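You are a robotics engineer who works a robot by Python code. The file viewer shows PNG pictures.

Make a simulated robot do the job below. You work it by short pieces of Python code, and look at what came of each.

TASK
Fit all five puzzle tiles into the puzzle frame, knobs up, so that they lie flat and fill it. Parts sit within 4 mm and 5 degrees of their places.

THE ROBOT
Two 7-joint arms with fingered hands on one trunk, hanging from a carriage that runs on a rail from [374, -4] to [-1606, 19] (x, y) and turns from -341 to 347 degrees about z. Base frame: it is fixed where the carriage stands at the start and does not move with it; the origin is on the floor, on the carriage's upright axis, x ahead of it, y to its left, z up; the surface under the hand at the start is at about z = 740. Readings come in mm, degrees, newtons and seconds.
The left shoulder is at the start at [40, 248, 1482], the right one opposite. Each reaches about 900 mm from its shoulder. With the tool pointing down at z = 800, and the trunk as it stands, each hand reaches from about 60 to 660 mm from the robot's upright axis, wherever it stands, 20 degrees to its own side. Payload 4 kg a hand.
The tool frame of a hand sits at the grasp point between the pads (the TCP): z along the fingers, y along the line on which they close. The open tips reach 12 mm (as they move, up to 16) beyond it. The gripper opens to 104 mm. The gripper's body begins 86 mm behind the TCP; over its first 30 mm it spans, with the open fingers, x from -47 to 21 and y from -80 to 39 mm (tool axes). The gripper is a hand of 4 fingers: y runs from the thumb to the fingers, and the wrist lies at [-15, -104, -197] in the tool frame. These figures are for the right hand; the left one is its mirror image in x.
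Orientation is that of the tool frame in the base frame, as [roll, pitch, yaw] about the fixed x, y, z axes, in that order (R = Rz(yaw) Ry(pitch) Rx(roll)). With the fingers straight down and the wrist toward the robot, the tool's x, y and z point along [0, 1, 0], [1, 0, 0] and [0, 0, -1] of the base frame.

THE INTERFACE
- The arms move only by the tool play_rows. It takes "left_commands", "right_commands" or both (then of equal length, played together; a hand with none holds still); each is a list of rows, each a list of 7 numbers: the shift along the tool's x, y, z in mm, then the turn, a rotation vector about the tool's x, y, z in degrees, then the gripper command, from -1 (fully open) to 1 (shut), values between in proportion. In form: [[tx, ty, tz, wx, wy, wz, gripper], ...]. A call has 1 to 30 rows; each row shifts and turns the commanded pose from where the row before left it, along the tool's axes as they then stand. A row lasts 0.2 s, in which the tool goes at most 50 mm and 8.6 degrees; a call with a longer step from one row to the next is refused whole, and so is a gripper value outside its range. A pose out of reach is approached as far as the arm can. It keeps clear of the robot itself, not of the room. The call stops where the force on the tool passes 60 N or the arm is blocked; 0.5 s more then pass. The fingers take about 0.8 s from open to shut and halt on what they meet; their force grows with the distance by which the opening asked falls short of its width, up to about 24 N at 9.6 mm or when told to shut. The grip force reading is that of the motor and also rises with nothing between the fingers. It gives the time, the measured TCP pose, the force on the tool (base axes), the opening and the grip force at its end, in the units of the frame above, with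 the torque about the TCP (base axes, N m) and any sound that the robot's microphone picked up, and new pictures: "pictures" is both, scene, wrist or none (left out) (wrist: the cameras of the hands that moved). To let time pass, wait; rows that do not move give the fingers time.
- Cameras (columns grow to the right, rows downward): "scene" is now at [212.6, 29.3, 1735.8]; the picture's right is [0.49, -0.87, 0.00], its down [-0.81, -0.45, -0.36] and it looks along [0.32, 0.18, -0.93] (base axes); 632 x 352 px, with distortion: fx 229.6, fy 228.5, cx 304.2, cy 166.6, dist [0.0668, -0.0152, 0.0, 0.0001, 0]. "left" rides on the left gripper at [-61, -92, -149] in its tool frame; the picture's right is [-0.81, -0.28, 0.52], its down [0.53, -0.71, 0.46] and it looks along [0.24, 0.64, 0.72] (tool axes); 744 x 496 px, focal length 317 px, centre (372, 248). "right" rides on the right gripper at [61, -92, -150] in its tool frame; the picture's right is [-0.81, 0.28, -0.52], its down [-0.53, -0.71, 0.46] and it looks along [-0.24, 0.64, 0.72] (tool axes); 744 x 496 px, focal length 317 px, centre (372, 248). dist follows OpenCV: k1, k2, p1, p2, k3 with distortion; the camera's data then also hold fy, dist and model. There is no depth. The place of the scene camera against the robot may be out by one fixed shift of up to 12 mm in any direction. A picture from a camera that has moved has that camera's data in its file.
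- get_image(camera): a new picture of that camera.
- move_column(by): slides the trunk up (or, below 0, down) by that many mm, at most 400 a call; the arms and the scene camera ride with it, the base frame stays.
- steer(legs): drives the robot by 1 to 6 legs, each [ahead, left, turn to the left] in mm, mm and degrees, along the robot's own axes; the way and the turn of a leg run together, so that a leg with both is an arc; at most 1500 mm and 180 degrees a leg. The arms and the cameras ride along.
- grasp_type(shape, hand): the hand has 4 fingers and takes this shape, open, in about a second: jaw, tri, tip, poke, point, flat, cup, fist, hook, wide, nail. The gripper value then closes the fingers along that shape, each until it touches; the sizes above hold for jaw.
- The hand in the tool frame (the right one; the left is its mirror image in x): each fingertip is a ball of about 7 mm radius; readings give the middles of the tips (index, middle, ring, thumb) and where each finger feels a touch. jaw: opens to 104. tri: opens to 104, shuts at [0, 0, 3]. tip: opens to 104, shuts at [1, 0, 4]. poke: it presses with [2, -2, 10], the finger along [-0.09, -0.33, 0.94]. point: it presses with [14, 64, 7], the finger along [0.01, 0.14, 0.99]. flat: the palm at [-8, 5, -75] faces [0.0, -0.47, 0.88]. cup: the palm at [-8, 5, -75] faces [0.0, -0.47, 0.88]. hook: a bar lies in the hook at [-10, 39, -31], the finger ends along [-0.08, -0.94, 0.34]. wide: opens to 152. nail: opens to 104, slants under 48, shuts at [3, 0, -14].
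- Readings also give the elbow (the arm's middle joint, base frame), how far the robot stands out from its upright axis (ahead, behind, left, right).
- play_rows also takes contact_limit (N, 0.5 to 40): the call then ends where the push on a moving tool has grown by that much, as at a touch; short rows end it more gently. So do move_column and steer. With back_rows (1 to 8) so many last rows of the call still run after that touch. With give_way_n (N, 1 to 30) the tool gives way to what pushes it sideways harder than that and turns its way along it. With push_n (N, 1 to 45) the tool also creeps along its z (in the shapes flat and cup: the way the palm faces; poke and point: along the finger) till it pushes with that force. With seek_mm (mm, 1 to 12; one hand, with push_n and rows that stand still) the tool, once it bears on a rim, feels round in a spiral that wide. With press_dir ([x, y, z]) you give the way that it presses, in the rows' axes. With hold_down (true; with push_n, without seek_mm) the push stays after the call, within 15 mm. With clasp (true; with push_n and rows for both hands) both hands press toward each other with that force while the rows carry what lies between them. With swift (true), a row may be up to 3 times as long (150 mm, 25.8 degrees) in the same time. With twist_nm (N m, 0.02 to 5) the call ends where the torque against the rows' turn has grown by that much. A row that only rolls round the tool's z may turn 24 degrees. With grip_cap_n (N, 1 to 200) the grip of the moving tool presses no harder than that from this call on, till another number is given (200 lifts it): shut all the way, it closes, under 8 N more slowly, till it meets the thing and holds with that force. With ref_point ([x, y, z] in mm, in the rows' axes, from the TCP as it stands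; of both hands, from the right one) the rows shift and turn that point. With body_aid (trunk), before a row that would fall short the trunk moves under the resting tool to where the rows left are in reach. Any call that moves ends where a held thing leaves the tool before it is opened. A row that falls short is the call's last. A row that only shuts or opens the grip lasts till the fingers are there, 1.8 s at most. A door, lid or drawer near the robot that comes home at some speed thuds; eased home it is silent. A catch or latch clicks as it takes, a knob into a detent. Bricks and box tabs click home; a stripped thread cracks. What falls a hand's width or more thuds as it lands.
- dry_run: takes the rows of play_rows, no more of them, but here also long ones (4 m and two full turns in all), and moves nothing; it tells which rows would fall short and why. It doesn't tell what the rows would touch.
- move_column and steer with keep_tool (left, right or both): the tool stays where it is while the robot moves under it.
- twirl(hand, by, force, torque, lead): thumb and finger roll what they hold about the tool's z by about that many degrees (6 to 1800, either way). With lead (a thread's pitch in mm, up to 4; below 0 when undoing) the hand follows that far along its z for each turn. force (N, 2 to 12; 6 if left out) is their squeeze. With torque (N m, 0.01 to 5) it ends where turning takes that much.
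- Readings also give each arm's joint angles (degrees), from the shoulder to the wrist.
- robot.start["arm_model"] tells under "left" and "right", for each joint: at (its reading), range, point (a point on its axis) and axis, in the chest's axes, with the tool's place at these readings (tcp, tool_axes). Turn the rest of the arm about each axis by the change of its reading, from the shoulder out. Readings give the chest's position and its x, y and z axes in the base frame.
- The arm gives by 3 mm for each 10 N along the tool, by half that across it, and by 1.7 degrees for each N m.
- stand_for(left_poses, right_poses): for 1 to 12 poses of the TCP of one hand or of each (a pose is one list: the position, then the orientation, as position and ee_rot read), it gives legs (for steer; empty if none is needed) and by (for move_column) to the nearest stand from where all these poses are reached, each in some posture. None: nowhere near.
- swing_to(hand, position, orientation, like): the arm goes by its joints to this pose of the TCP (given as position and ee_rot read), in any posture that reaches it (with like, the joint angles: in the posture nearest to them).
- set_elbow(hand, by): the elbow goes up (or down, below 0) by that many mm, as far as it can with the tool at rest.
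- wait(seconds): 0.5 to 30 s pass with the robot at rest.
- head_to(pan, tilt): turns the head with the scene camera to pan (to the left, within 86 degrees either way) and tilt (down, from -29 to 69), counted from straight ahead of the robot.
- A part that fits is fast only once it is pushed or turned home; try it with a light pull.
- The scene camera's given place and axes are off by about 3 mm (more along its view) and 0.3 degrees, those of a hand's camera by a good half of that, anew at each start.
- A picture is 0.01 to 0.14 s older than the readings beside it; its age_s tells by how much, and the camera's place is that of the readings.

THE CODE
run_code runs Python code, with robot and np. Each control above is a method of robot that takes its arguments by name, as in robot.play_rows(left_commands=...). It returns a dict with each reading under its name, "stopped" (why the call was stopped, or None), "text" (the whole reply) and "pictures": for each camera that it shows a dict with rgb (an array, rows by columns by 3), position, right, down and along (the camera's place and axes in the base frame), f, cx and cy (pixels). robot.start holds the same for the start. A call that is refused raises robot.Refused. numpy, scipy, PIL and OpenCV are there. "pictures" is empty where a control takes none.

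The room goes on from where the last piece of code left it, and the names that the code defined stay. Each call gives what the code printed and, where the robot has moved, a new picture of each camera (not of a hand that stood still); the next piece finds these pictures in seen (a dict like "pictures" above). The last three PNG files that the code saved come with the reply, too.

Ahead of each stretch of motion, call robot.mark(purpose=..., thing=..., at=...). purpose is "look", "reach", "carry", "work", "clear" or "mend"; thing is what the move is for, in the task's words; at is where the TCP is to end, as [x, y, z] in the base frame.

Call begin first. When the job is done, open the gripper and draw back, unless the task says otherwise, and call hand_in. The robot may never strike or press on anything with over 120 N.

Request:
begin()

```text
The code runs in /workdir/runs/start0.
time_s: 0.0
left_position: [483.8, 337.7, 991.8]
left_ee_rot: [179.9, -0.1, 90.0]
left_force: [0.8, 0.2, -0.2]
left_wrist_torque: [-0.02, -0.01, 0.03]
left_width: 103.7
left_finger_force: 0.1
left_shape: jaw
left_fingertips: [[-6.2, 58.0, 3.2], [11.2, 58.8, 4.5], [28.1, 59.7, -0.4], [0.9, -59.2, 2.1]]
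left_joint angles: [-8.3, 22.5, 0.6, 104.9, 18.8, -58.9, 6.0]
left_elbow: [23.4, 374.0, 1179.1]
right_position: [441.1, -128.3, 999.8]
right_ee_rot: [-179.9, 0.0, 90.0]
right_force: [0.3, 0.3, -0.5]
right_wrist_torque: [-0.04, 0.01, 0.04]
right_width: 103.6
right_finger_force: 0.0
right_shape: jaw
right_fingertips: [[6.2, 58.4, 3.1], [-11.8, 59.2, 3.0], [-28.0, 58.5, 0.0], [0.6, -59.0, 2.5]]
right_joint angles: [8.1, 33.0, -46.3, 113.0, -1.2, -70.2, 54.9]
right_elbow: [99.7, -405.4, 1203.9]
trunk travel left (down, up): [-604.0, 159.0]
robot x, y, heading: [0.2, 0.9, -0.1]
stands out: [560.0, 94.0, 438.0, 485.0]
chest position: [0.4, -1.3, 1481.8]
chest axes: [[1.0, 0.0, 0.0], [0.0, 1.0, 0.0], [0.0, 0.0, 1.0]]
head pan, tilt: [29.1, 68.8]
at 0 s; pictures: scene, right, left
```

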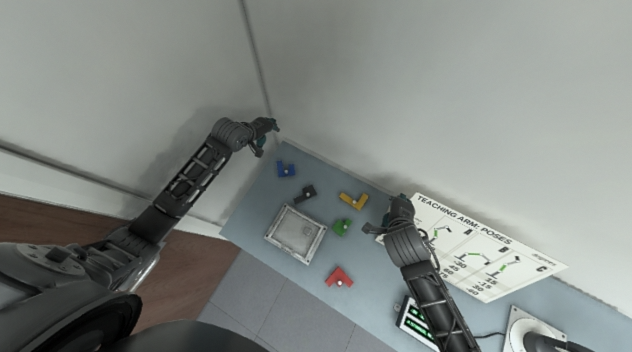

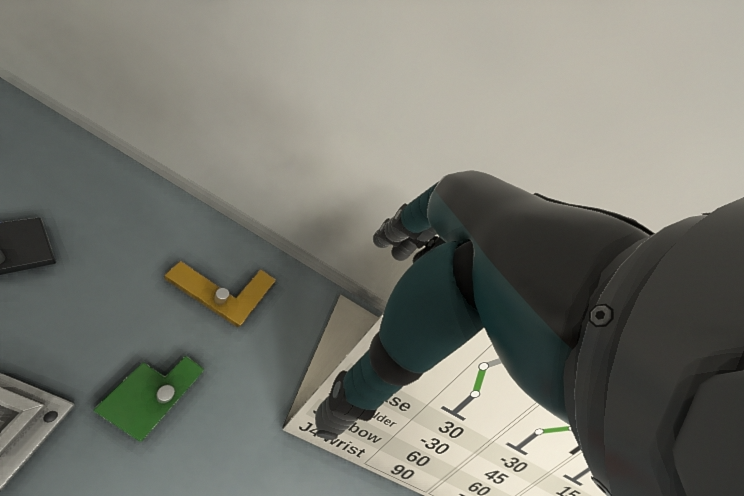

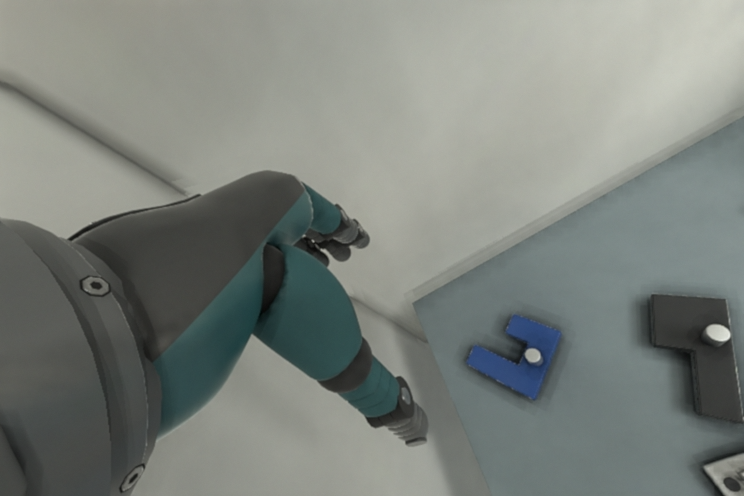

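```python
import numpy as np, cv2
from PIL import Image
print(robot.start.keys())
P=robot.start['pictures']
for k,v in P.items():
    print(k,{a:(b if a!='rgb' else b.shape) for a,b in v.items()})
print(robot.start['arm_model'])
im=Image.fromarray(P['scene']['rgb']).crop((230,130,430,310)).resize((1200,1080),Image.BICUBIC); im.save('s.png')
```

```text
dict_keys(['stopped', 'text', 'time_s', 'left_position', 'left_ee_rot', 'left_force', 'left_wrist_torque', 'left_width', 'left_finger_force', 'left_shape', 'left_fingertips', 'left_joint angles', 'left_elbow', 'right_position', 'right_ee_rot', 'right_force', 'right_wrist_torque', 'right_width', 'right_finger_force', 'right_shape', 'right_fingertips', 'right_joint angles', 'right_elbow', 'trunk travel left (down, up)', 'robot x, y, heading', 'stands out', 'chest position', 'chest axes', 'head pan, tilt', 'pictures', 'arm_model'])
scene {'position': array([ 212.6,   29.3, 1735.8]), 'right': array([ 0.4859, -0.874 ,  0.    ]), 'down': array([-0.8146, -0.4529, -0.3624]), 'along': array([ 0.3167,  0.1761, -0.932 ]), 'f': 229.6, 'cx': 304.2, 'cy': 166.6, 'fy': 228.5, 'dist': array([ 0.0668, -0.0152,  0.    ,  0.0001,  0.    ]), 'model': 'radial', 'age_s': 0.035, 'rgb': (352, 632, 3)}
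right {'position': array([ 349.4,  -68.1, 1148.1]), 'right': array([ 0.2752, -0.8095,  0.5187]), 'down': array([-0.7135, -0.5335, -0.4543]), 'along': array([ 0.6444, -0.245 , -0.7243]), 'f': 317.0, 'cx': 372.0, 'cy': 248.0, 'age_s': 0.016, 'rgb': (496, 744, 3)}
left {'position': array([ 391.3,  277.9, 1140.9]), 'right': array([-0.2751, -0.8097, -0.5182]), 'down': array([-0.7132,  0.5334, -0.4548]), 'along': array([ 0.6447,  0.2445, -0.7243]), 'f': 317.0, 'cx': 372.0, 'cy': 248.0, 'age_s': 0.025, 'rgb': (496, 744, 3)}
{'left': {'at': [-8.26, 22.46, 0.6, 104.9, 18.83, -58.9, 5.96], 'range': [[-66.0, 170.0], [-23.0, 147.0], [-147.0, 147.0], [2.0, 144.0], [-164.0, 164.0], [-115.0, 115.0], [-172.0, 172.0]], 'point': [[40.0, 176.5, 0.0], [40.0, 248.3, 0.0], [27.1, 285.5, -89.0], [27.4, 372.5, -301.0], [142.7, 374.0, -318.1], [379.6, 352.7, -294.1], [412.7, 352.7, -338.1]], 'axis': [[0.0, -1.0, 0.0], [0.9896, 0.0, -0.1437], [0.1328, -0.3821, 0.9145], [-0.0446, -0.9241, -0.3796], [-0.991, 0.0889, -0.1], [-0.0829, -0.9946, -0.0624], [-0.6018, 0.0, 0.7987]], 'slides': [False, False, False, False, False, False, False], 'tcp': [484.0, 337.7, -491.4], 'tool_axes': [[-0.0001, 1.0, -0.0001], [1.0, 0.0001, -0.0001], [-0.0001, -0.0001, -1.0]]}, 'right': {'at': [8.1, 33.02, -46.27, 113.0, -1.15, -70.25, 54.92], 'range': [[-66.0, 170.0], [-23.0, 147.0], [-147.0, 147.0], [2.0, 144.0], [-164.0, 164.0], [-115.0, 115.0], [-172.0, 172.0]], 'point': [[40.0, -176.5, 0.0], [40.0, -248.3, 0.0], [51.5, -301.3, -80.8], [101.1, -406.5, -278.3], [184.7, -327.9, -299.1], [336.5, -143.7, -286.0], [369.6, -143.7, -329.9]], 'axis': [[0.0, -1.0, 0.0], [-0.99, 0.0, -0.1409], [0.1181, -0.5449, -0.8301], [0.6624, -0.5796, 0.4747], [0.6348, 0.7707, 0.0552], [0.6542, -0.5741, 0.4923], [0.6015, 0.0003, -0.7989]],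 'slides': [False, False, False, False, False, False, False], 'tcp': [440.8, -128.7, -483.2], 'tool_axes': [[-0.0008, 1.0, -0.0002], [1.0, 0.0008, -0.0004], [-0.0004, -0.0002, -1.0]]}}
at 0 s; pictures: s.png
```

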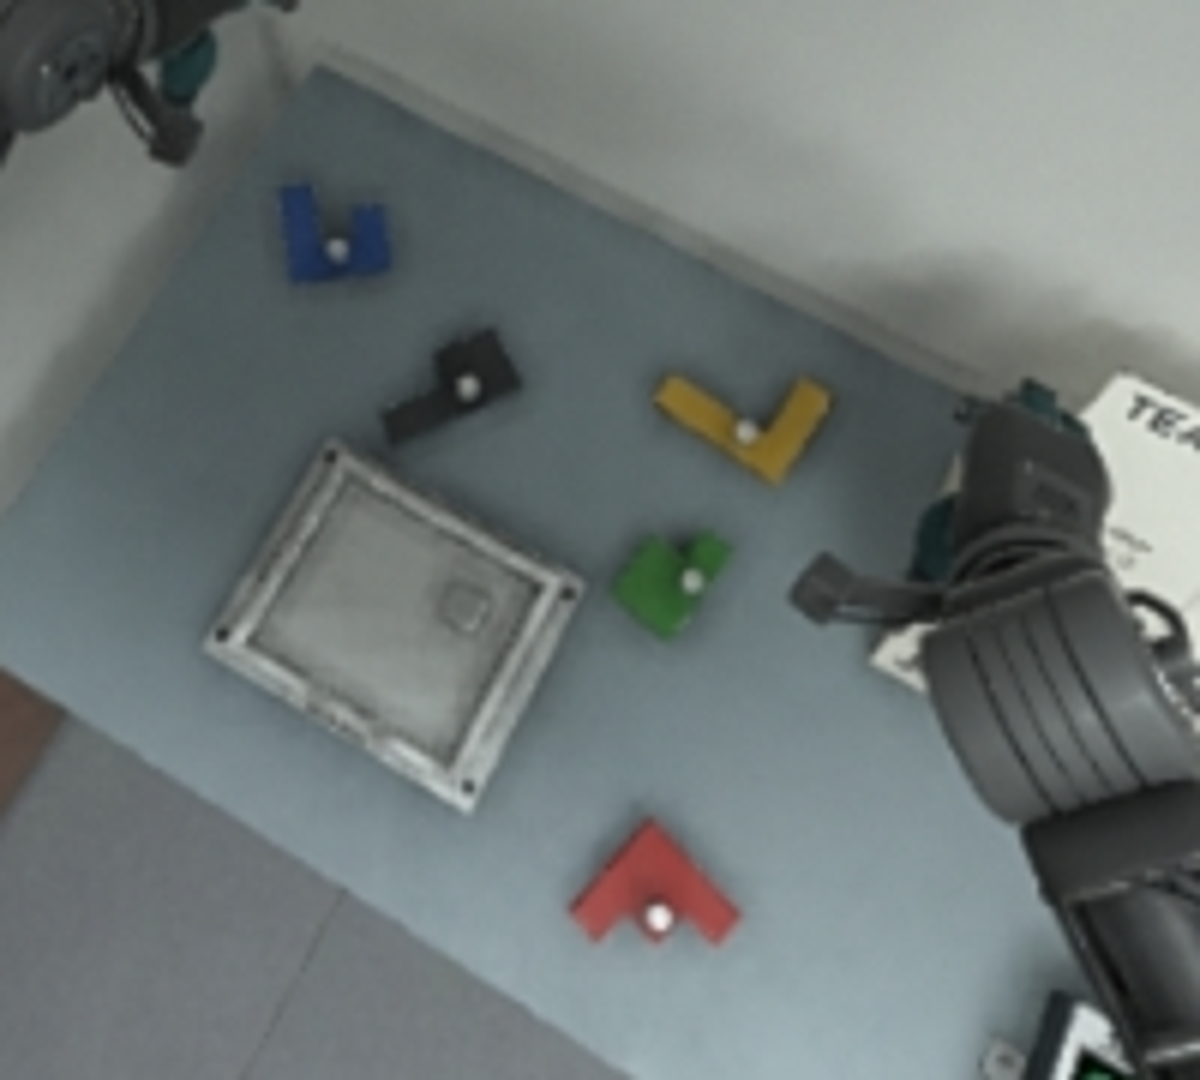

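```python
def proj(c,X):
    X=np.asarray(X,float); d=X-c['position']
    z=d@c['along']; x=d@c['right']/z; y=d@c['down']/z
    if 'dist' in c and c['dist'] is not None:
        k1,k2,p1,p2,k3=c['dist']; r2=x*x+y*y; s=1+k1*r2+k2*r2**2+k3*r2**3
        x,y=x*s+2*p1*x*y+p2*(r2+2*x*x), y*s+p1*(r2+2*y*y)+2*p2*x*y
    return np.stack([c['f']*x+c['cx'], c.get('fy',c['f'])*y+c['cy']],-1)
def ray(c,u,v):
    x=(u-c['cx'])/c['f']; y=(v-c['cy'])/c.get('fy',c['f'])
    if 'dist' in c and c['dist'] is not None:
        p=cv2.undistortPoints(np.array([[[x,y]]],float),np.eye(3),np.array(c['dist'],float))[0,0]; x,y=p
    d=c['along']+x*c['right']+y*c['down']; return d/np.linalg.norm(d)
def onz(c,u,v,z):
    d=ray(c,u,v); return c['position']+d*(z-c['position'][2])/d[2]
def ortho(c,x0,x1,y0,y1,z,s=2,img=None,grid=50):
    # image up=+x, left=+y
    xs=x1-(np.arange(int((x1-x0)*s)))/s; ys=y1-(np.arange(int((y1-y0)*s)))/s
    Y,X=np.meshgrid(ys,xs); uv=proj(c,np.stack([X,Y,np.full_like(X,z)],-1)).astype(np.float32)
    o=cv2.remap(c['rgb'] if img is None else img,uv[...,0],uv[...,1],cv2.INTER_CUBIC)
    o=np.clip(o,0,255).astype(np.uint8).copy()
    if grid:
        for x in range(int(np.ceil(x0/grid))*grid,int(x1)+1,grid):
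            r=int(round((x1-x)*s)); cv2.line(o,(0,r),(12,r),(255,255,0),1); cv2.putText(o,str(x),(14,r+4),0,0.4,(255,255,0),1)
            for y in range(int(np.ceil(y0/grid))*grid,int(y1)+1,grid):
                cv2.drawMarker(o,(int(round((y1-y)*s)),r),(255,255,0),0,5,1)
        for y in range(int(np.ceil(y0/grid))*grid,int(y1)+1,grid):
            cc=int(round((y1-y)*s)); cv2.putText(o,str(y),(cc-10,12),0,0.4,(255,255,0),1)
    return o
def avg(cam,n=8):
    ims=[]
    for i in range(n):
        r=robot.get_image(camera=cam); c=r['pictures'][cam] if 'pictures' in r else r
        ims.append(c['rgb'].astype(np.float32))
    c=dict(c); c['rgbf']=np.mean(ims,0); c['rgb']=np.clip(c['rgbf']+.5,0,255).astype(np.uint8); return c
S0=avg('scene',10); R0=avg('right',4); L0=avg('left',4)
Image.fromarray(ortho(S0,130,650,-150,450,750,2)).save('s.png')
Image.fromarray(ortho(R0,130,650,-150,450,750,2)).save('r.png')
Image.fromarray(ortho(L0,130,650,-150,450,750,2)).save('l.png')
```

```text
at 0 s; pictures: s.png, r.png, l.png
```

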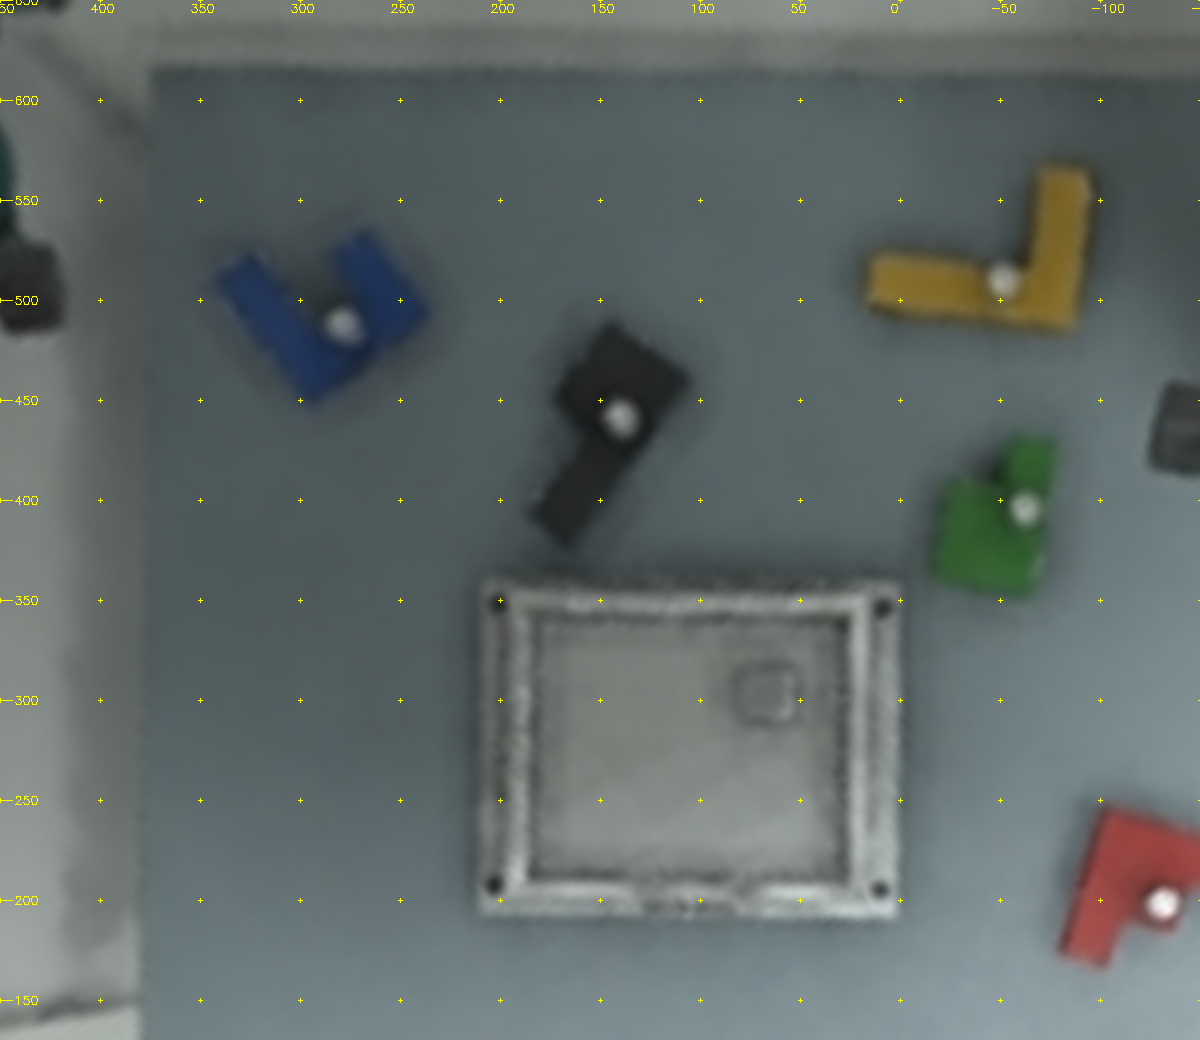

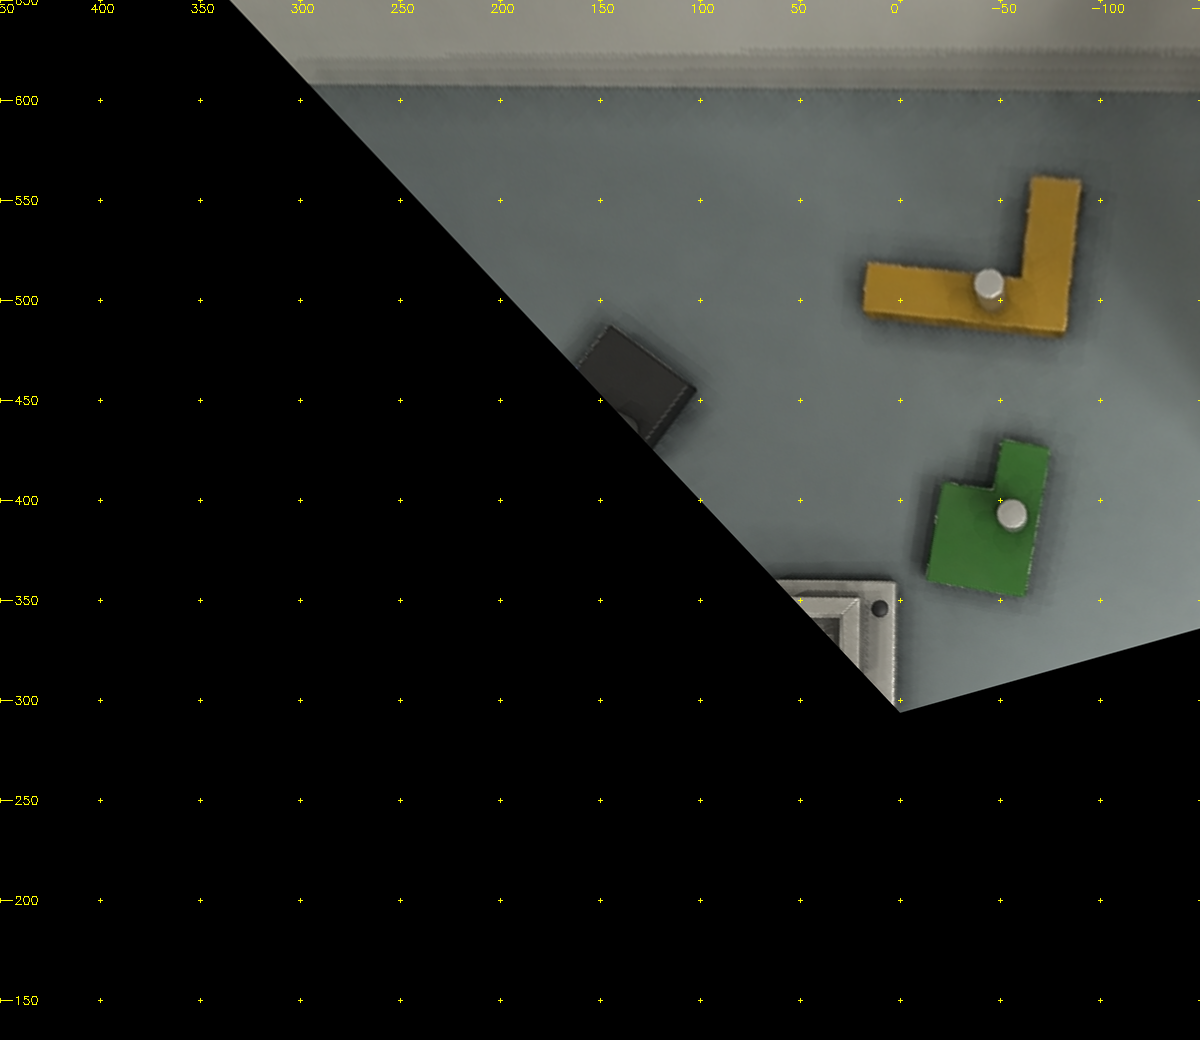

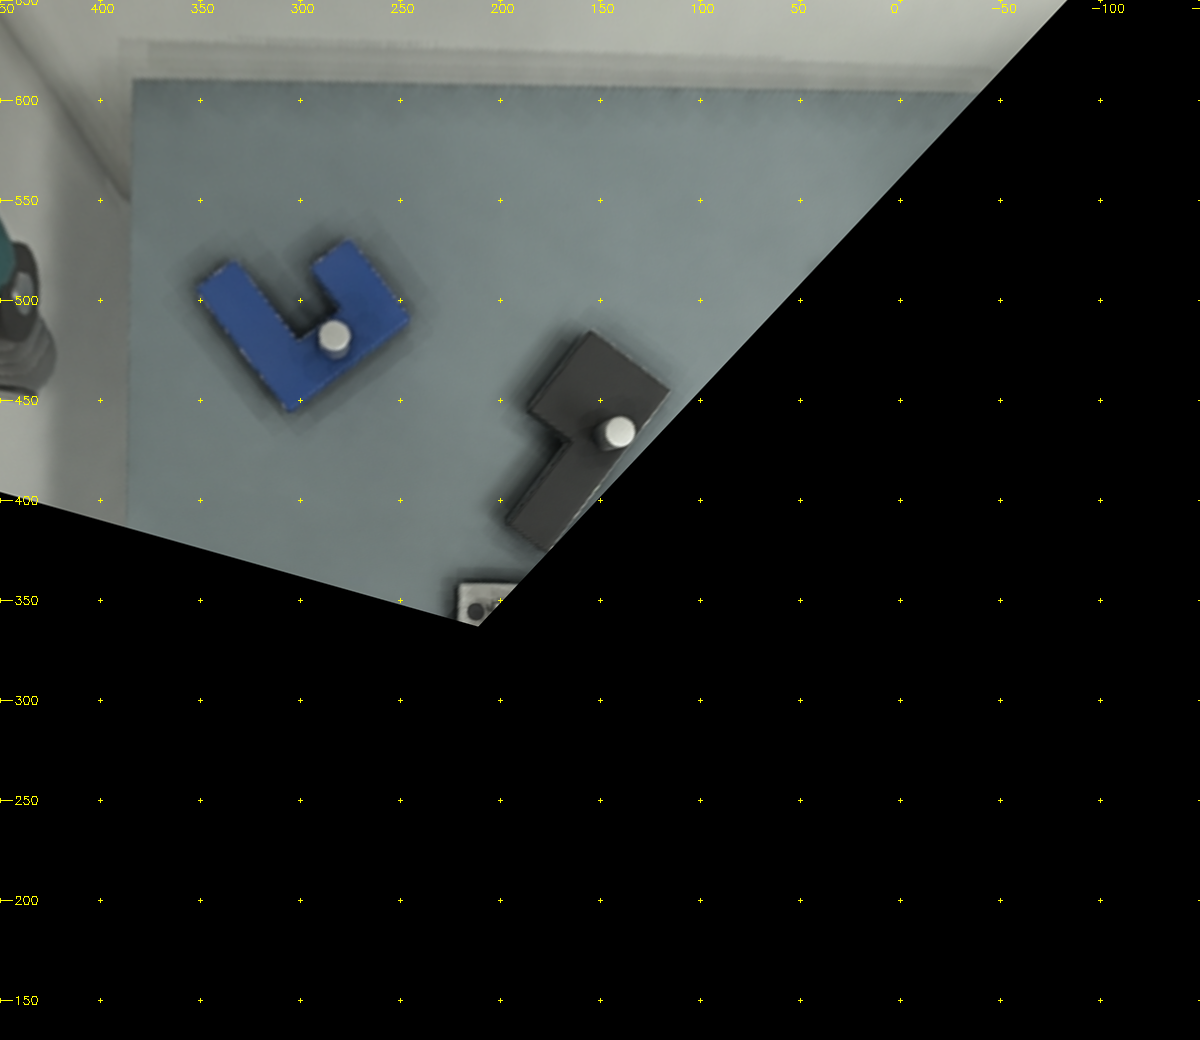

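```python
Image.fromarray(ortho(S0,120,360,-200,230,745,3)).save('s.png')
Image.fromarray(ortho(S0,-100,750,-900,600,740,0.8,grid=100)).save('r.png')
tiles={'yellow':['...#','...#','##K#'],'green':['.#','#K','##'],'black':['##','#K','.#','.#'],'blue':['#..','#.#','#K#'],'red':['###','#K.','#..']}
def cells(t):
    k=[(r,c) for r,l in enumerate(t) for c,ch in enumerate(l) if ch=='K'][0]
    return [(r-k[0],c-k[1]) for r,l in enumerate(t) for c,ch in enumerate(l) if ch!='.']
def rot(cs,n):
    for i in range(n): cs=[(-c,r) for r,c in cs]   # CCW in the top view
    return cs
free={(r,c) for r in range(5) for c in range(6)}-{(1,4)}
sols=[]
def solve(free,left,pl):
    if not left: sols.append(dict(pl)); return
    p=min(free)
    for t in left:
        for n in range(4):
            cs=rot(cells(tiles[t]),n); m=min(cs); k=(p[0]-m[0],p[1]-m[1])
            s={(r+k[0],c+k[1]) for r,c in cs}
            if s<=free: solve(free-s,[x for x in left if x!=t],pl+[(t,(n,k,s))])
solve(free,list(tiles),[])
for s in sols:
    g=[['*']*6 for _ in range(5)]
    for t,(n,k,cs) in s.items():
        ch={'yellow':'y','green':'g','black':'k','blue':'b','red':'r'}[t]
        for r,c in cs: g[r][c]=ch.upper() if (r,c)==k else ch
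    print('\n'.join(' '.join(l) for l in g)); print({t:v[:2] for t,v in s.items()})
```

```text
k k r y y y
k K r R * Y
b k r r r y
b k b g g y
b B b g G g
{'black': (0, (1, 1)), 'red': (1, (1, 3)), 'yellow': (1, (1, 5)), 'blue': (0, (4, 1)), 'green': (3, (4, 4))}
at 0 s; pictures: s.png, r.png
```

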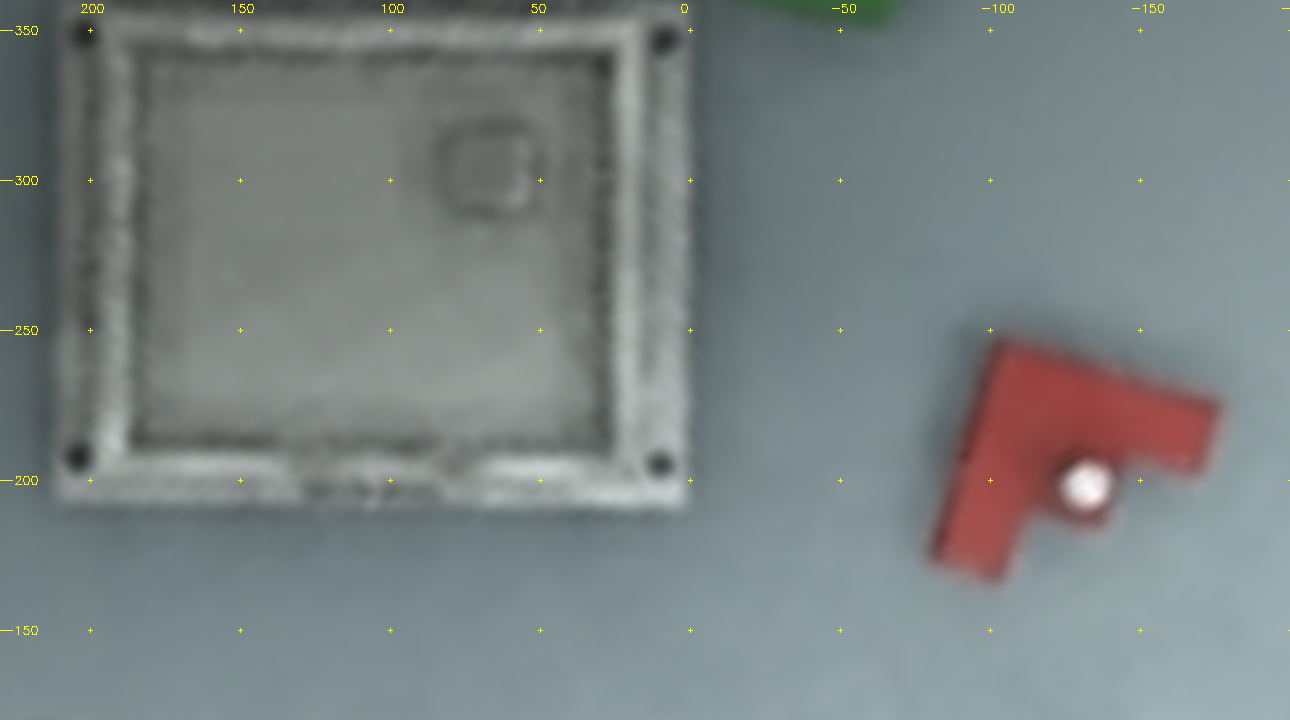

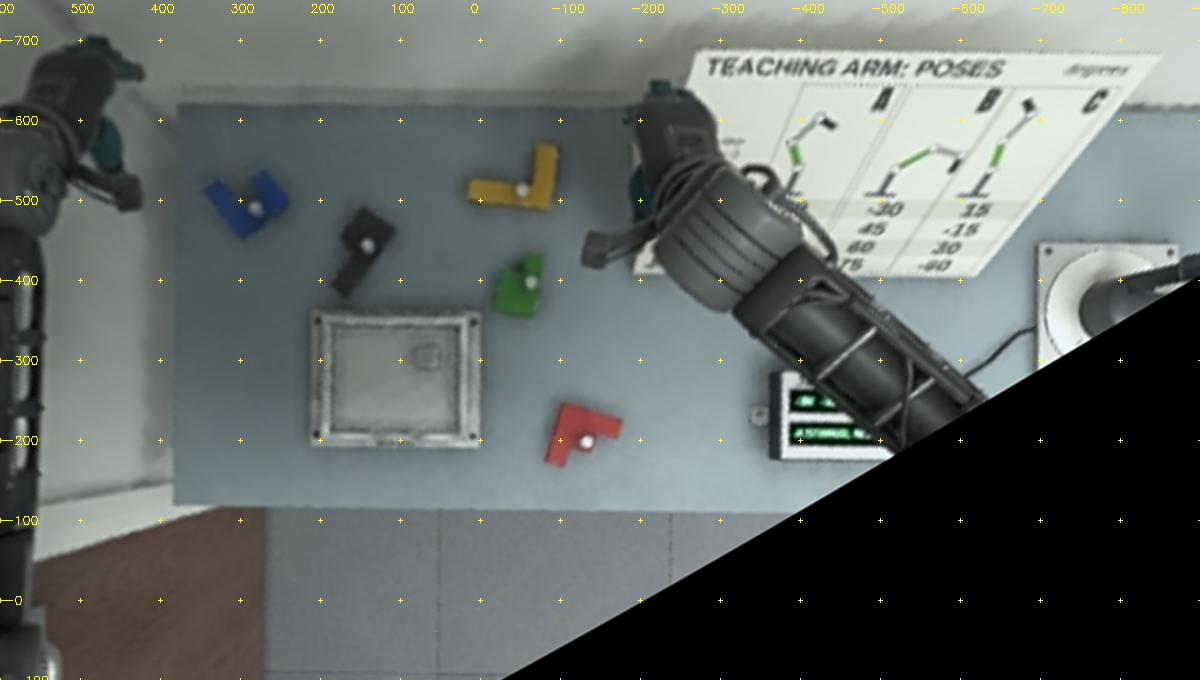

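```python
def plane_line(c,p,q):
    a=ray(c,*p); b=ray(c,*q); n=np.cross(a,b); return n/np.linalg.norm(n), c['position']
def tri(obs):
    A=np.zeros((3,3)); b=np.zeros(3)
    for c,(u,v) in obs:
        d=ray(c,u,v); M=np.eye(3)-np.outer(d,d); A+=M; b+=M@c['position']
    X=np.linalg.solve(A,b); return X,[np.round(proj(c,X)-np.array(p),2) for c,p in obs]
# wall corner (vertical line)
for c,ps in ((S0,[(240,0),(262,80),(272,115)]),(L0,[(0,79),(185,190),(400,322),(427,340)])):
    for p in ps:
        d=ray(c,*p); print(p, np.degrees(np.arctan2(d[1],d[0])), d)
a=np.radians(45)
for p in [(242,249),(222,282),(197,318)]: print('floor',onz(S0,*p,0))
Image.fromarray(S0['rgb']).resize((1580,880),Image.BICUBIC).save('s.png')
Image.fromarray(L0['rgb'][240:496,400:744]).resize((1376,1024),Image.BICUBIC).save('l.png')
Image.fromarray(R0['rgb'][200:496,0:400]).resize((1600,1184),Image.BICUBIC).save('r.png')
```

```text
(240, 0) 43.93550335070077 [ 0.60633529  0.58421357 -0.53949238]
(262, 80) 43.40308627387384 [ 0.49267569  0.46595051 -0.73495632]
(272, 115) 42.79380623533425 [ 0.41761701  0.38663375 -0.82225931]
(0, 79) 34.03636469081142 [0.82619607 0.55803955 0.07740743]
(185, 190) 33.6718753387106 [ 0.7976218   0.53138213 -0.2853638 ]
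(400, 322) 33.24105569116835 [ 0.44039379  0.28863653 -0.85014249]
(427, 340) 33.57090645615603 [ 0.3694299   0.24517834 -0.89633093]
floor [ 43.44047529 436.07490254   0.        ]
floor [-187.14768524  433.11100657    0.        ]
floor [-419.55294301  447.56085051    0.        ]
at 0 s; pictures: s.png, l.png, r.png
```

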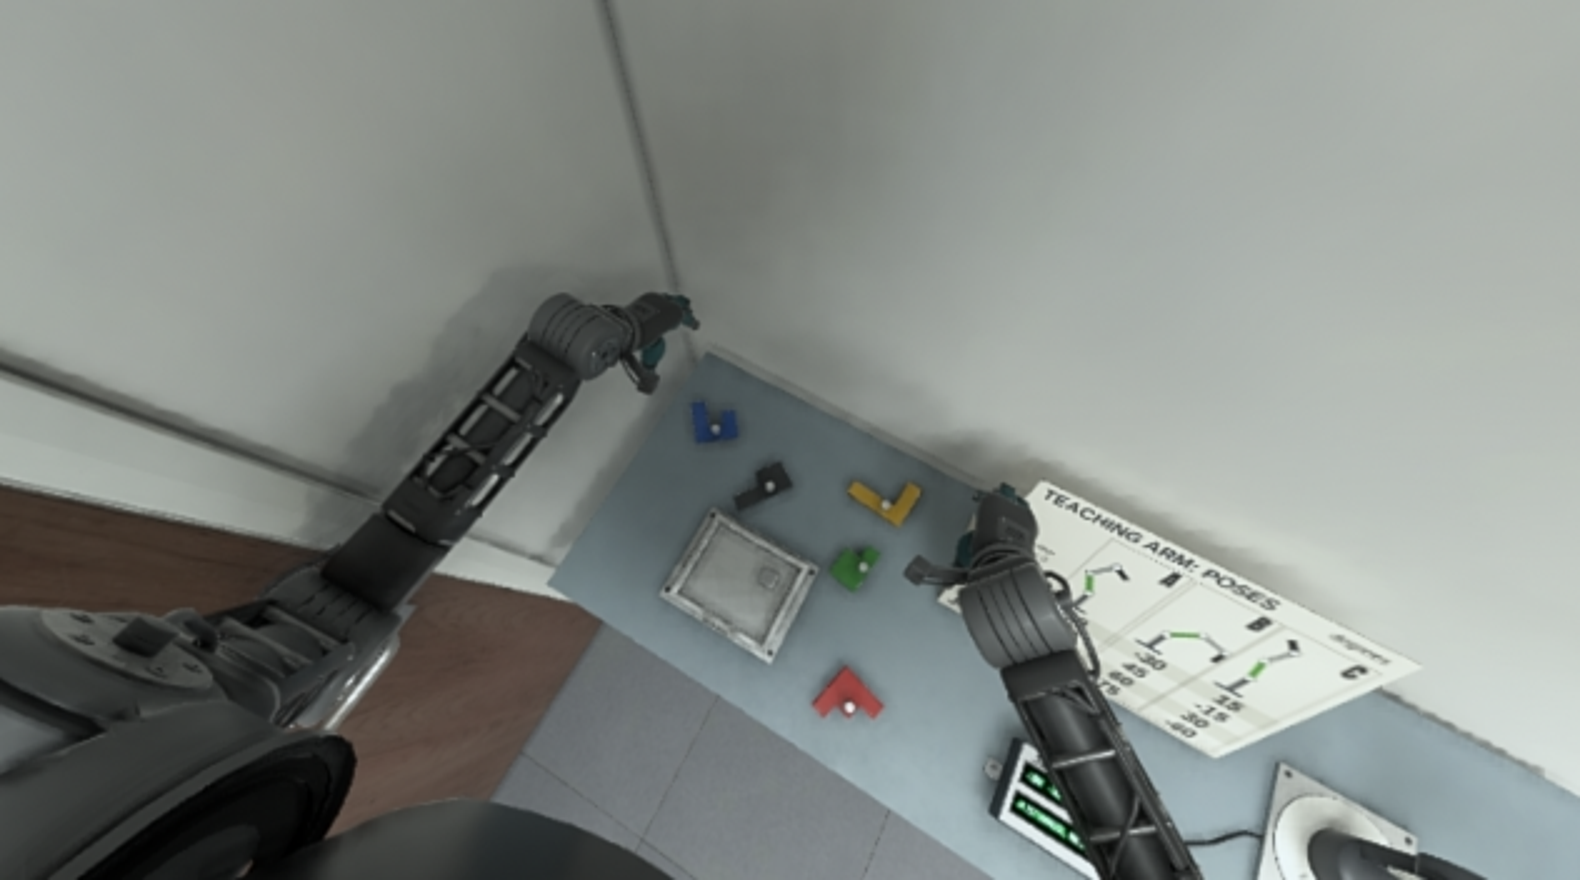

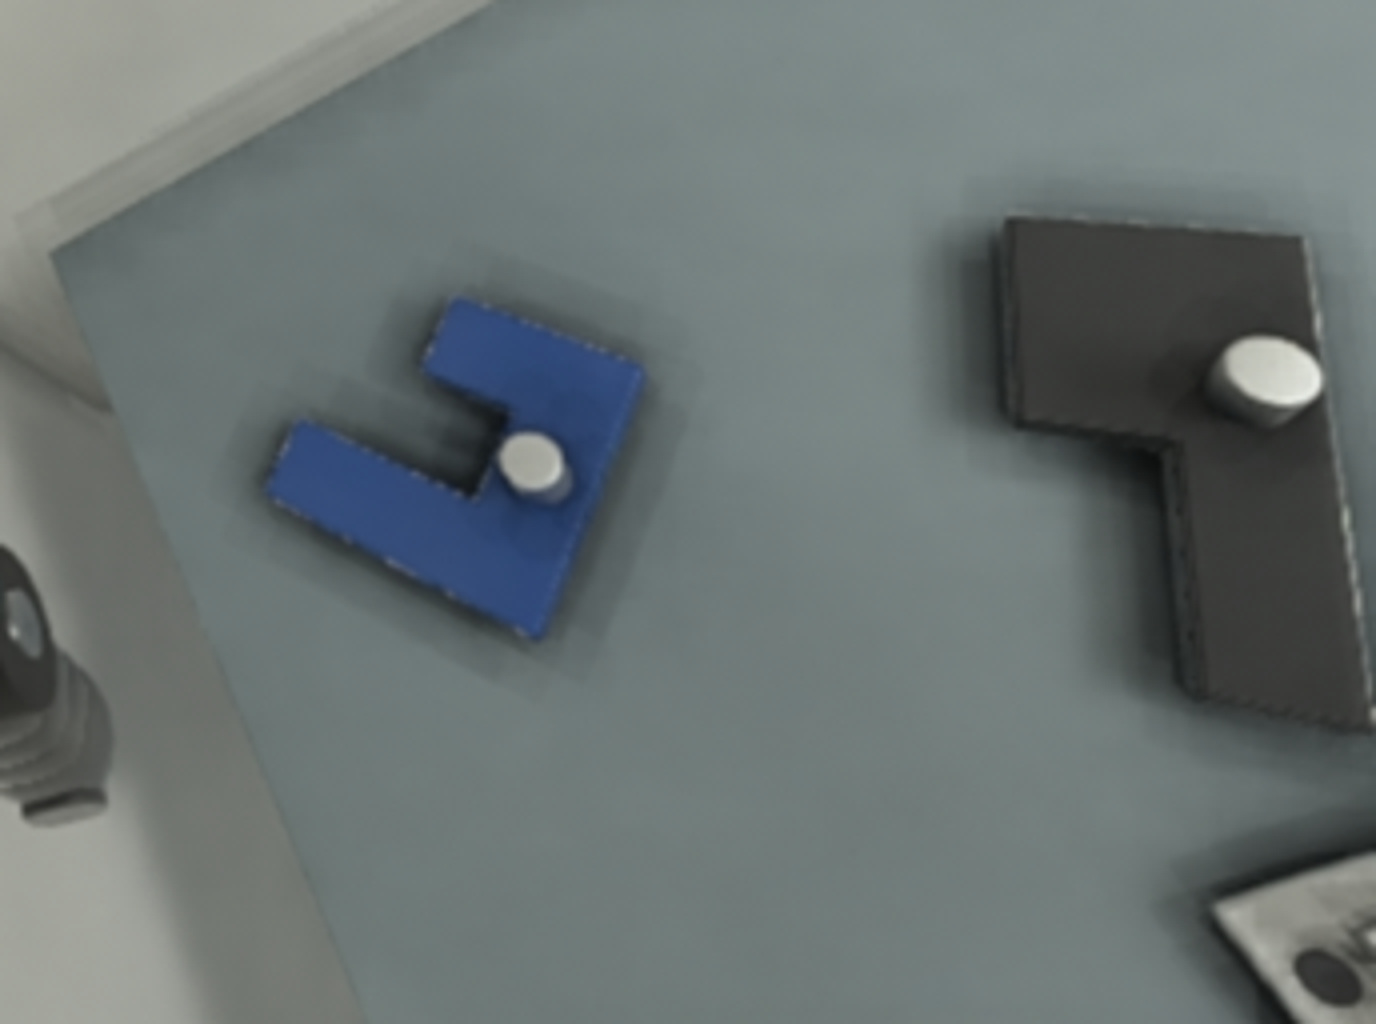

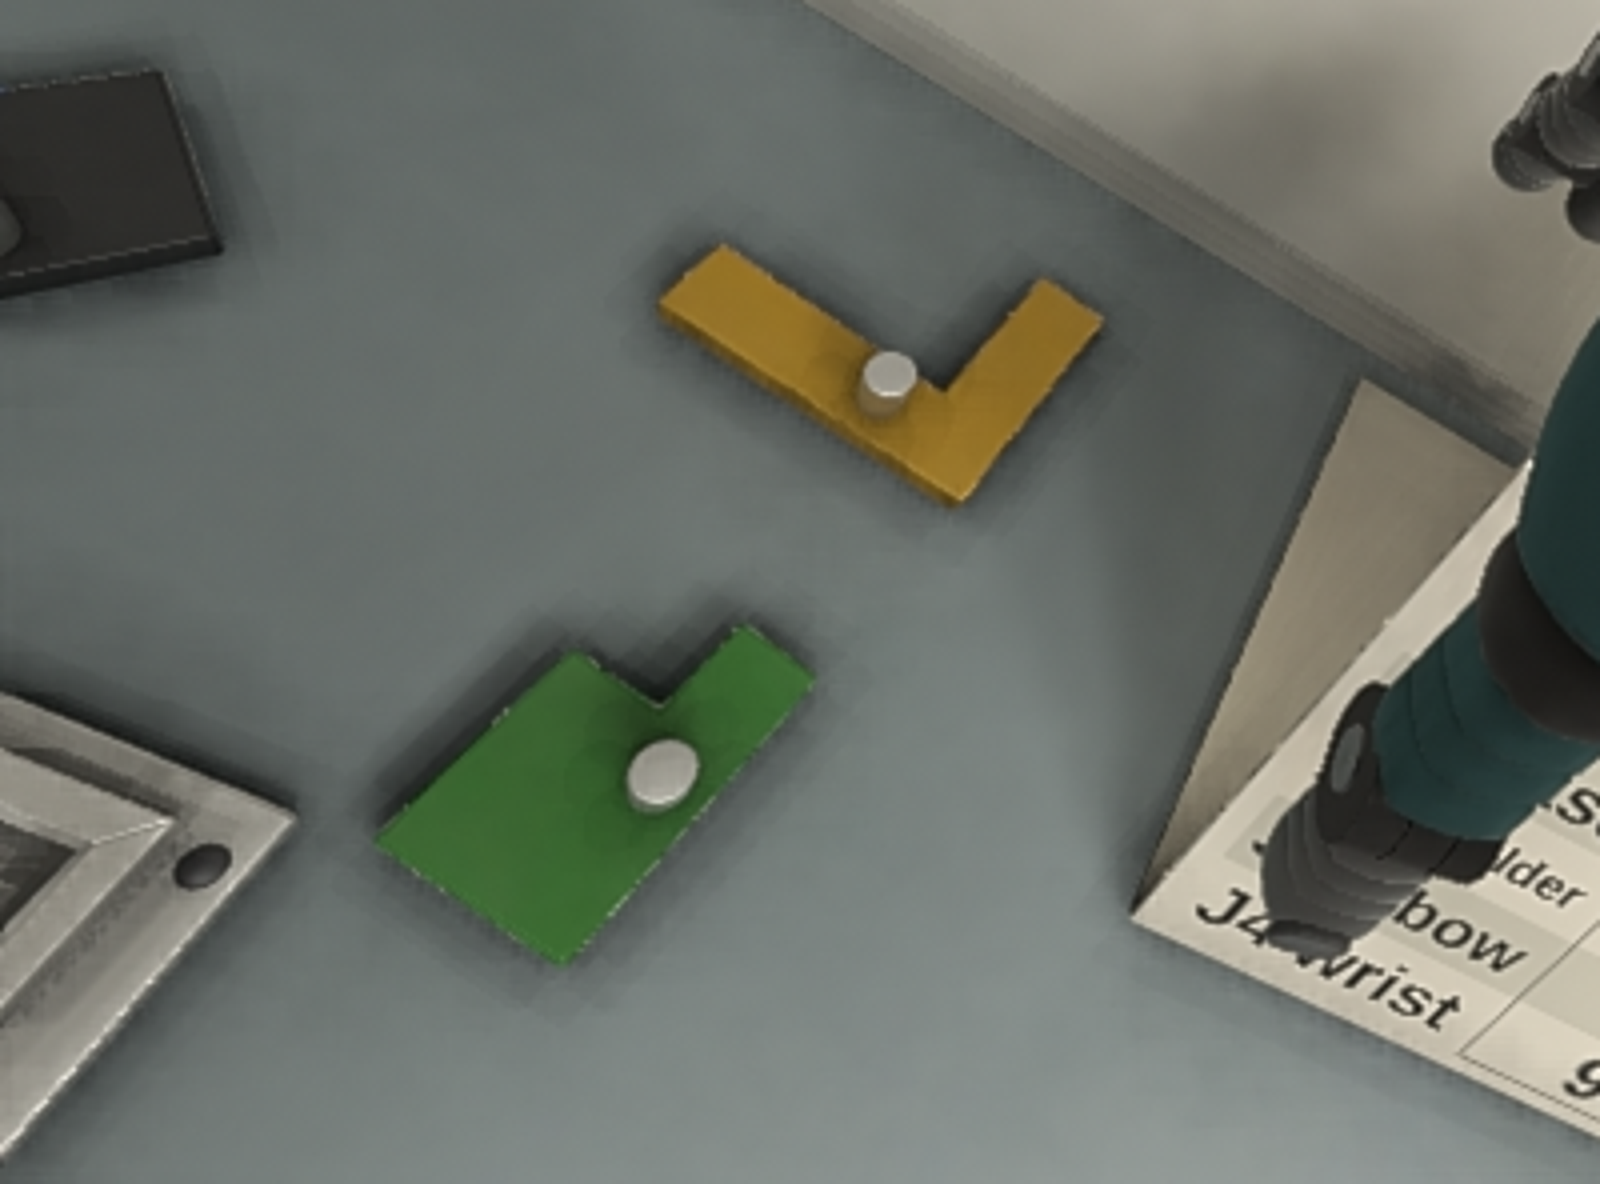

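```python
from scipy.optimize import least_squares
from scipy.spatial.transform import Rotation as Rot
from scipy.ndimage import map_coordinates, gaussian_filter
FIN={'black':0,'red':1,'yellow':1,'blue':0,'green':3}
KCELL={'black':(1,1),'red':(1,3),'yellow':(1,5),'blue':(4,1),'green':(4,4)}
def outline(name):
    # CCW outline in cell units (x,y), knob at 0, in the final orientation, with inward offsets
    cs={(-r,-c) for r,c in rot(cells(tiles[name]),FIN[name])}
    E={}
    for x,y in cs:
        if (x+1,y) not in cs: E[(x+.5,y-.5)]=(x+.5,y+.5)
        if (x,y+1) not in cs: E[(x+.5,y+.5)]=(x-.5,y+.5)
        if (x-1,y) not in cs: E[(x-.5,y+.5)]=(x-.5,y-.5)
        if (x,y-1) not in cs: E[(x-.5,y-.5)]=(x+.5,y-.5)
    p=min(E); L=[p]
    while E[L[-1]]!=p: L.append(E[L[-1]])
    L=np.array(L); V=[];O=[]
    for i in range(len(L)):
        a=L[i]-L[i-1]; b=L[(i+1)%len(L)]-L[i]
        if abs(a@b)<.5: V.append(L[i]); O.append(np.array([-a[1],a[0]])+np.array([-b[1],b[0]]))
    return np.array(V),np.array(O)
OUT={n:outline(n) for n in tiles}
def tilepts(n,x,y,z,th,p,g):
    V,O=OUT[n]; Q=V*p+O*g; c,s=np.cos(np.radians(th)),np.sin(np.radians(th))
    return np.stack([x+c*Q[:,0]-s*Q[:,1],y+s*Q[:,0]+c*Q[:,1],np.full(len(Q),z)],1)
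zl=lambda u,v:(400+(u+.5)/4,240+(v+.5)/4)
zr=lambda u,v:((u+.5)/4,200+(v+.5)/4)
man={('blue','L'):[zl(*q) for q in [(457,296),(645,370),(540,640),(265,491),(298,420),(476,496),(511,415),(423,370)]],
('black','L'):[zl(*q) for q in [(1012,216),(1305,236),(1376,730),(1203,697),(1183,441),(1021,424)]],
('yellow','R'):[zr(*q) for q in [(724,244),(946,392),(1043,277),(1103,319),(962,500),(659,302)]],
('green','R'):[zr(*q) for q in [(575,651),(659,709),(742,624),(817,679),(563,968),(374,839)]],
('black','R'):[zr(*q) for q in [(160,70),(213,238)]]}
cams={'L':L0,'R':R0,'S':S0}
init={'blue':(478,285,37),'black':(435,146,-37),'yellow':(498,-45,-93),'green':(392,-57,82)}
names=list(init)
def res(v):
    z,p,g=v[:3]; r=[]
    for (n,c),pts in man.items():
        i=names.index(n); x,y,th=v[3+3*i:6+3*i]; uv=proj(cams[c],tilepts(n,x,y,z,th,p,g))
        for q in pts:
            d=uv-np.array(q); r+=list(d[np.argmin((d**2).sum(1))])
    return np.array(r)
o=least_squares(res,np.r_[745,26,.5,np.ravel([init[n] for n in names])])
print(np.round(o.x[:3],2),np.round(o.x[3:].reshape(-1,3),1),np.round(res(o.x),1))
z=o.x[0]
for n,c,q in (('blue',L0,zl(531,461)),('black',L0,zl(1272,373)),('yellow',R0,zr(891,373)),('green',R0,zr(663,773))):
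    print(n,[np.round(onz(c,*q,z+h)[:2],1) for h in (10,15,20,25,30)])
```

```text
[737.4   26.68   0.77] [[479.4 282.8  37.1]
 [433.3 142.5 -36.9]
 [505.1 -46.2 -95.9]
 [392.  -57.   80.1]] [-0.4 -0.  -0.2 -0.4 -1.1 -0.4  0.3  0.5  0.7 -0.6  0.   1.7  0.9 -1.
 -0.2  0.3 -1.3 -0.7 -0.2 -1.   1.2 -0.2  0.1 -1.5 -1.8 -0.9 -0.3 -1.8
 -0.3 -0.3 -0.1  0.3  0.3 -0.3  0.4 -0.2  0.2  0.5 -0.2 -0.1 -0.2 -0.8
  0.5  0.1  0.5 -0.3  0.5 -0.3 -0.1  0.4 -0.7  0.5 -2.5  2.7 -1.5  3.3]
blue [array([482.2, 282.8]), array([481. , 282.8]), array([479.8, 282.7]), array([478.7, 282.6]), array([477.5, 282.6])]
black [array([433.7, 139.7]), array([433.2, 141.5]), array([432.6, 143.3]), array([432.1, 145. ]), array([431.6, 146.8])]
yellow [array([509.5, -45. ]), array([507.5, -45.3]), array([505.5, -45.6]), array([503.5, -45.9]), array([501.5, -46.2])]
green [array([393. , -56.5]), array([392.5, -56.7]), array([391.9, -56.8]), array([391.4, -57. ]), array([390.8, -57.1])]
at 0 s; pictures: none, as the robot has not moved
```

```python
def Rpsi(psi):
    c,s=np.cos(np.radians(psi)),np.sin(np.radians(psi))
    return np.array([[-s,c,0],[c,s,0],[0,0,-1.]]).T
def Rof(r,h): return Rot.from_euler('xyz',r[h+'_ee_rot'],degrees=True).as_matrix()
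def psi_of(R): return np.degrees(np.arctan2(R[1,1],R[0,1]))
last=robot.start
CMD={h:[np.array(last[h+'_position'],float),Rof(last,h),-1.] for h in ('left','right')}
def mkrows(h,wps,step=45,rstep=8.0,start=None):
    p,R,g=CMD[h] if start is None else start; rows=[]
    for w in wps:
        q=np.array(w[0],float); Q=Rpsi(w[1]) if np.isscalar(w[1]) else w[1]; g2=w[2] if len(w)>2 and w[2] is not None else g
        st=w[3] if len(w)>3 else step
        rv=Rot.from_matrix(R.T@Q).as_rotvec()
        n=max(1,int(np.ceil(np.linalg.norm(q-p)/st-1e-6)),int(np.ceil(np.degrees(np.linalg.norm(rv))/rstep-1e-6)))
        p0,R0_,g0=p,R,g
        for i in range(1,n+1):
            pn=p0+(q-p0)*i/n; Rn=R0_@Rot.from_rotvec(rv*i/n).as_matrix()
            rows.append([*map(float,R.T@(pn-p)),*map(float,np.degrees(rv/n)),float(g0+(g2-g0)*i/n)])
            p,R=pn,Rn
        g=g2
    return rows,[p,R,g]
def show(r,h):
    print(h,'t',r['time_s'],'stop',r['stopped'],'pos',r[h+'_position'],'rot',r[h+'_ee_rot'],'F',r[h+'_force'],'w',r[h+'_width'],'gf',r[h+'_finger_force'],'\n  elbow',r[h+'_elbow'],'out',r.get('stands out'),'chest',r['chest position'],'q',r[h+'_joint angles'],'\n  tips',r[h+'_fingertips'],{k:v for k,v in r.items() if 'touch' in k or 'sound' in k})
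def go(h,wps,step=45,**kw):
    global last
    rows,end=mkrows(h,wps,step)
    r=robot.play_rows(**{h+'_commands':rows},**kw); last=r
    if r['stopped']: end=[np.array(r[h+'_position'],float),Rof(r,h),end[2]]
    CMD[h]=end; show(r,h); return r
def dry(h,wps,step=50):
    rows,end=mkrows(h,wps,step,rstep=25 if step>50 else 8)
    r=robot.dry_run(**{h+'_commands':rows}); print(len(rows),r['text'])
dry('left',[((480,283,750),0),((480,283,810),0),((223,146,810),-38),((223,146,750),-38),((223,146,810),-38),((433,143,810),-38),((433,143,750),-38),((433,143,810),-38),((301,146,810),-1),((301,146,750),-1)],150)
dry('right',[((505,-46,850),-15),((505,-46,750),-15),((505,-46,810),-15),((301,42,810),80),((301,42,750),80)],150)
dry('right',[((198,-130,850),-25),((198,-130,750),-25),((198,-130,810),-25),((301,94,810),80),((301,94,750),80)],150)
dry('right',[((392,-57,850),75),((392,-57,750),75),((392,-57,810),75),((223,68,810),-5),((223,68,750),-5)],150)
```

```text
14 every row is in reach
left fingertips at the last pose, as now bent (base frame): [[359.0, 138.0, 746.0], [360.0, 155.0, 745.0], [361.0, 172.0, 749.0], [242.0, 146.0, 747.0]]
9 right hand would fall short: row 3 (row 3: the arm is stretched; short by 6.0 mm and 0.0 degrees; another posture of the arm reaches the last pose; with body_aid the robot looks for a place from which the rows are in reach)
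right fingertips at the last pose, as now bent (base frame): [[305.0, 100.0, 746.0], [322.0, 98.0, 745.0], [339.0, 95.0, 749.0], [291.0, -16.0, 747.0]]
10 every row is in reach
right fingertips at the last pose, as now bent (base frame): [[305.0, 152.0, 746.0], [322.0, 150.0, 745.0], [339.0, 147.0, 749.0], [291.0, 35.0, 747.0]]
11 every row is in reach
right fingertips at the last pose, as now bent (base frame): [[281.0, 68.0, 745.0], [281.0, 51.0, 744.0], [279.0, 34.0, 748.0], [164.0, 72.0, 746.0]]
at 0 s; pictures: scene
```

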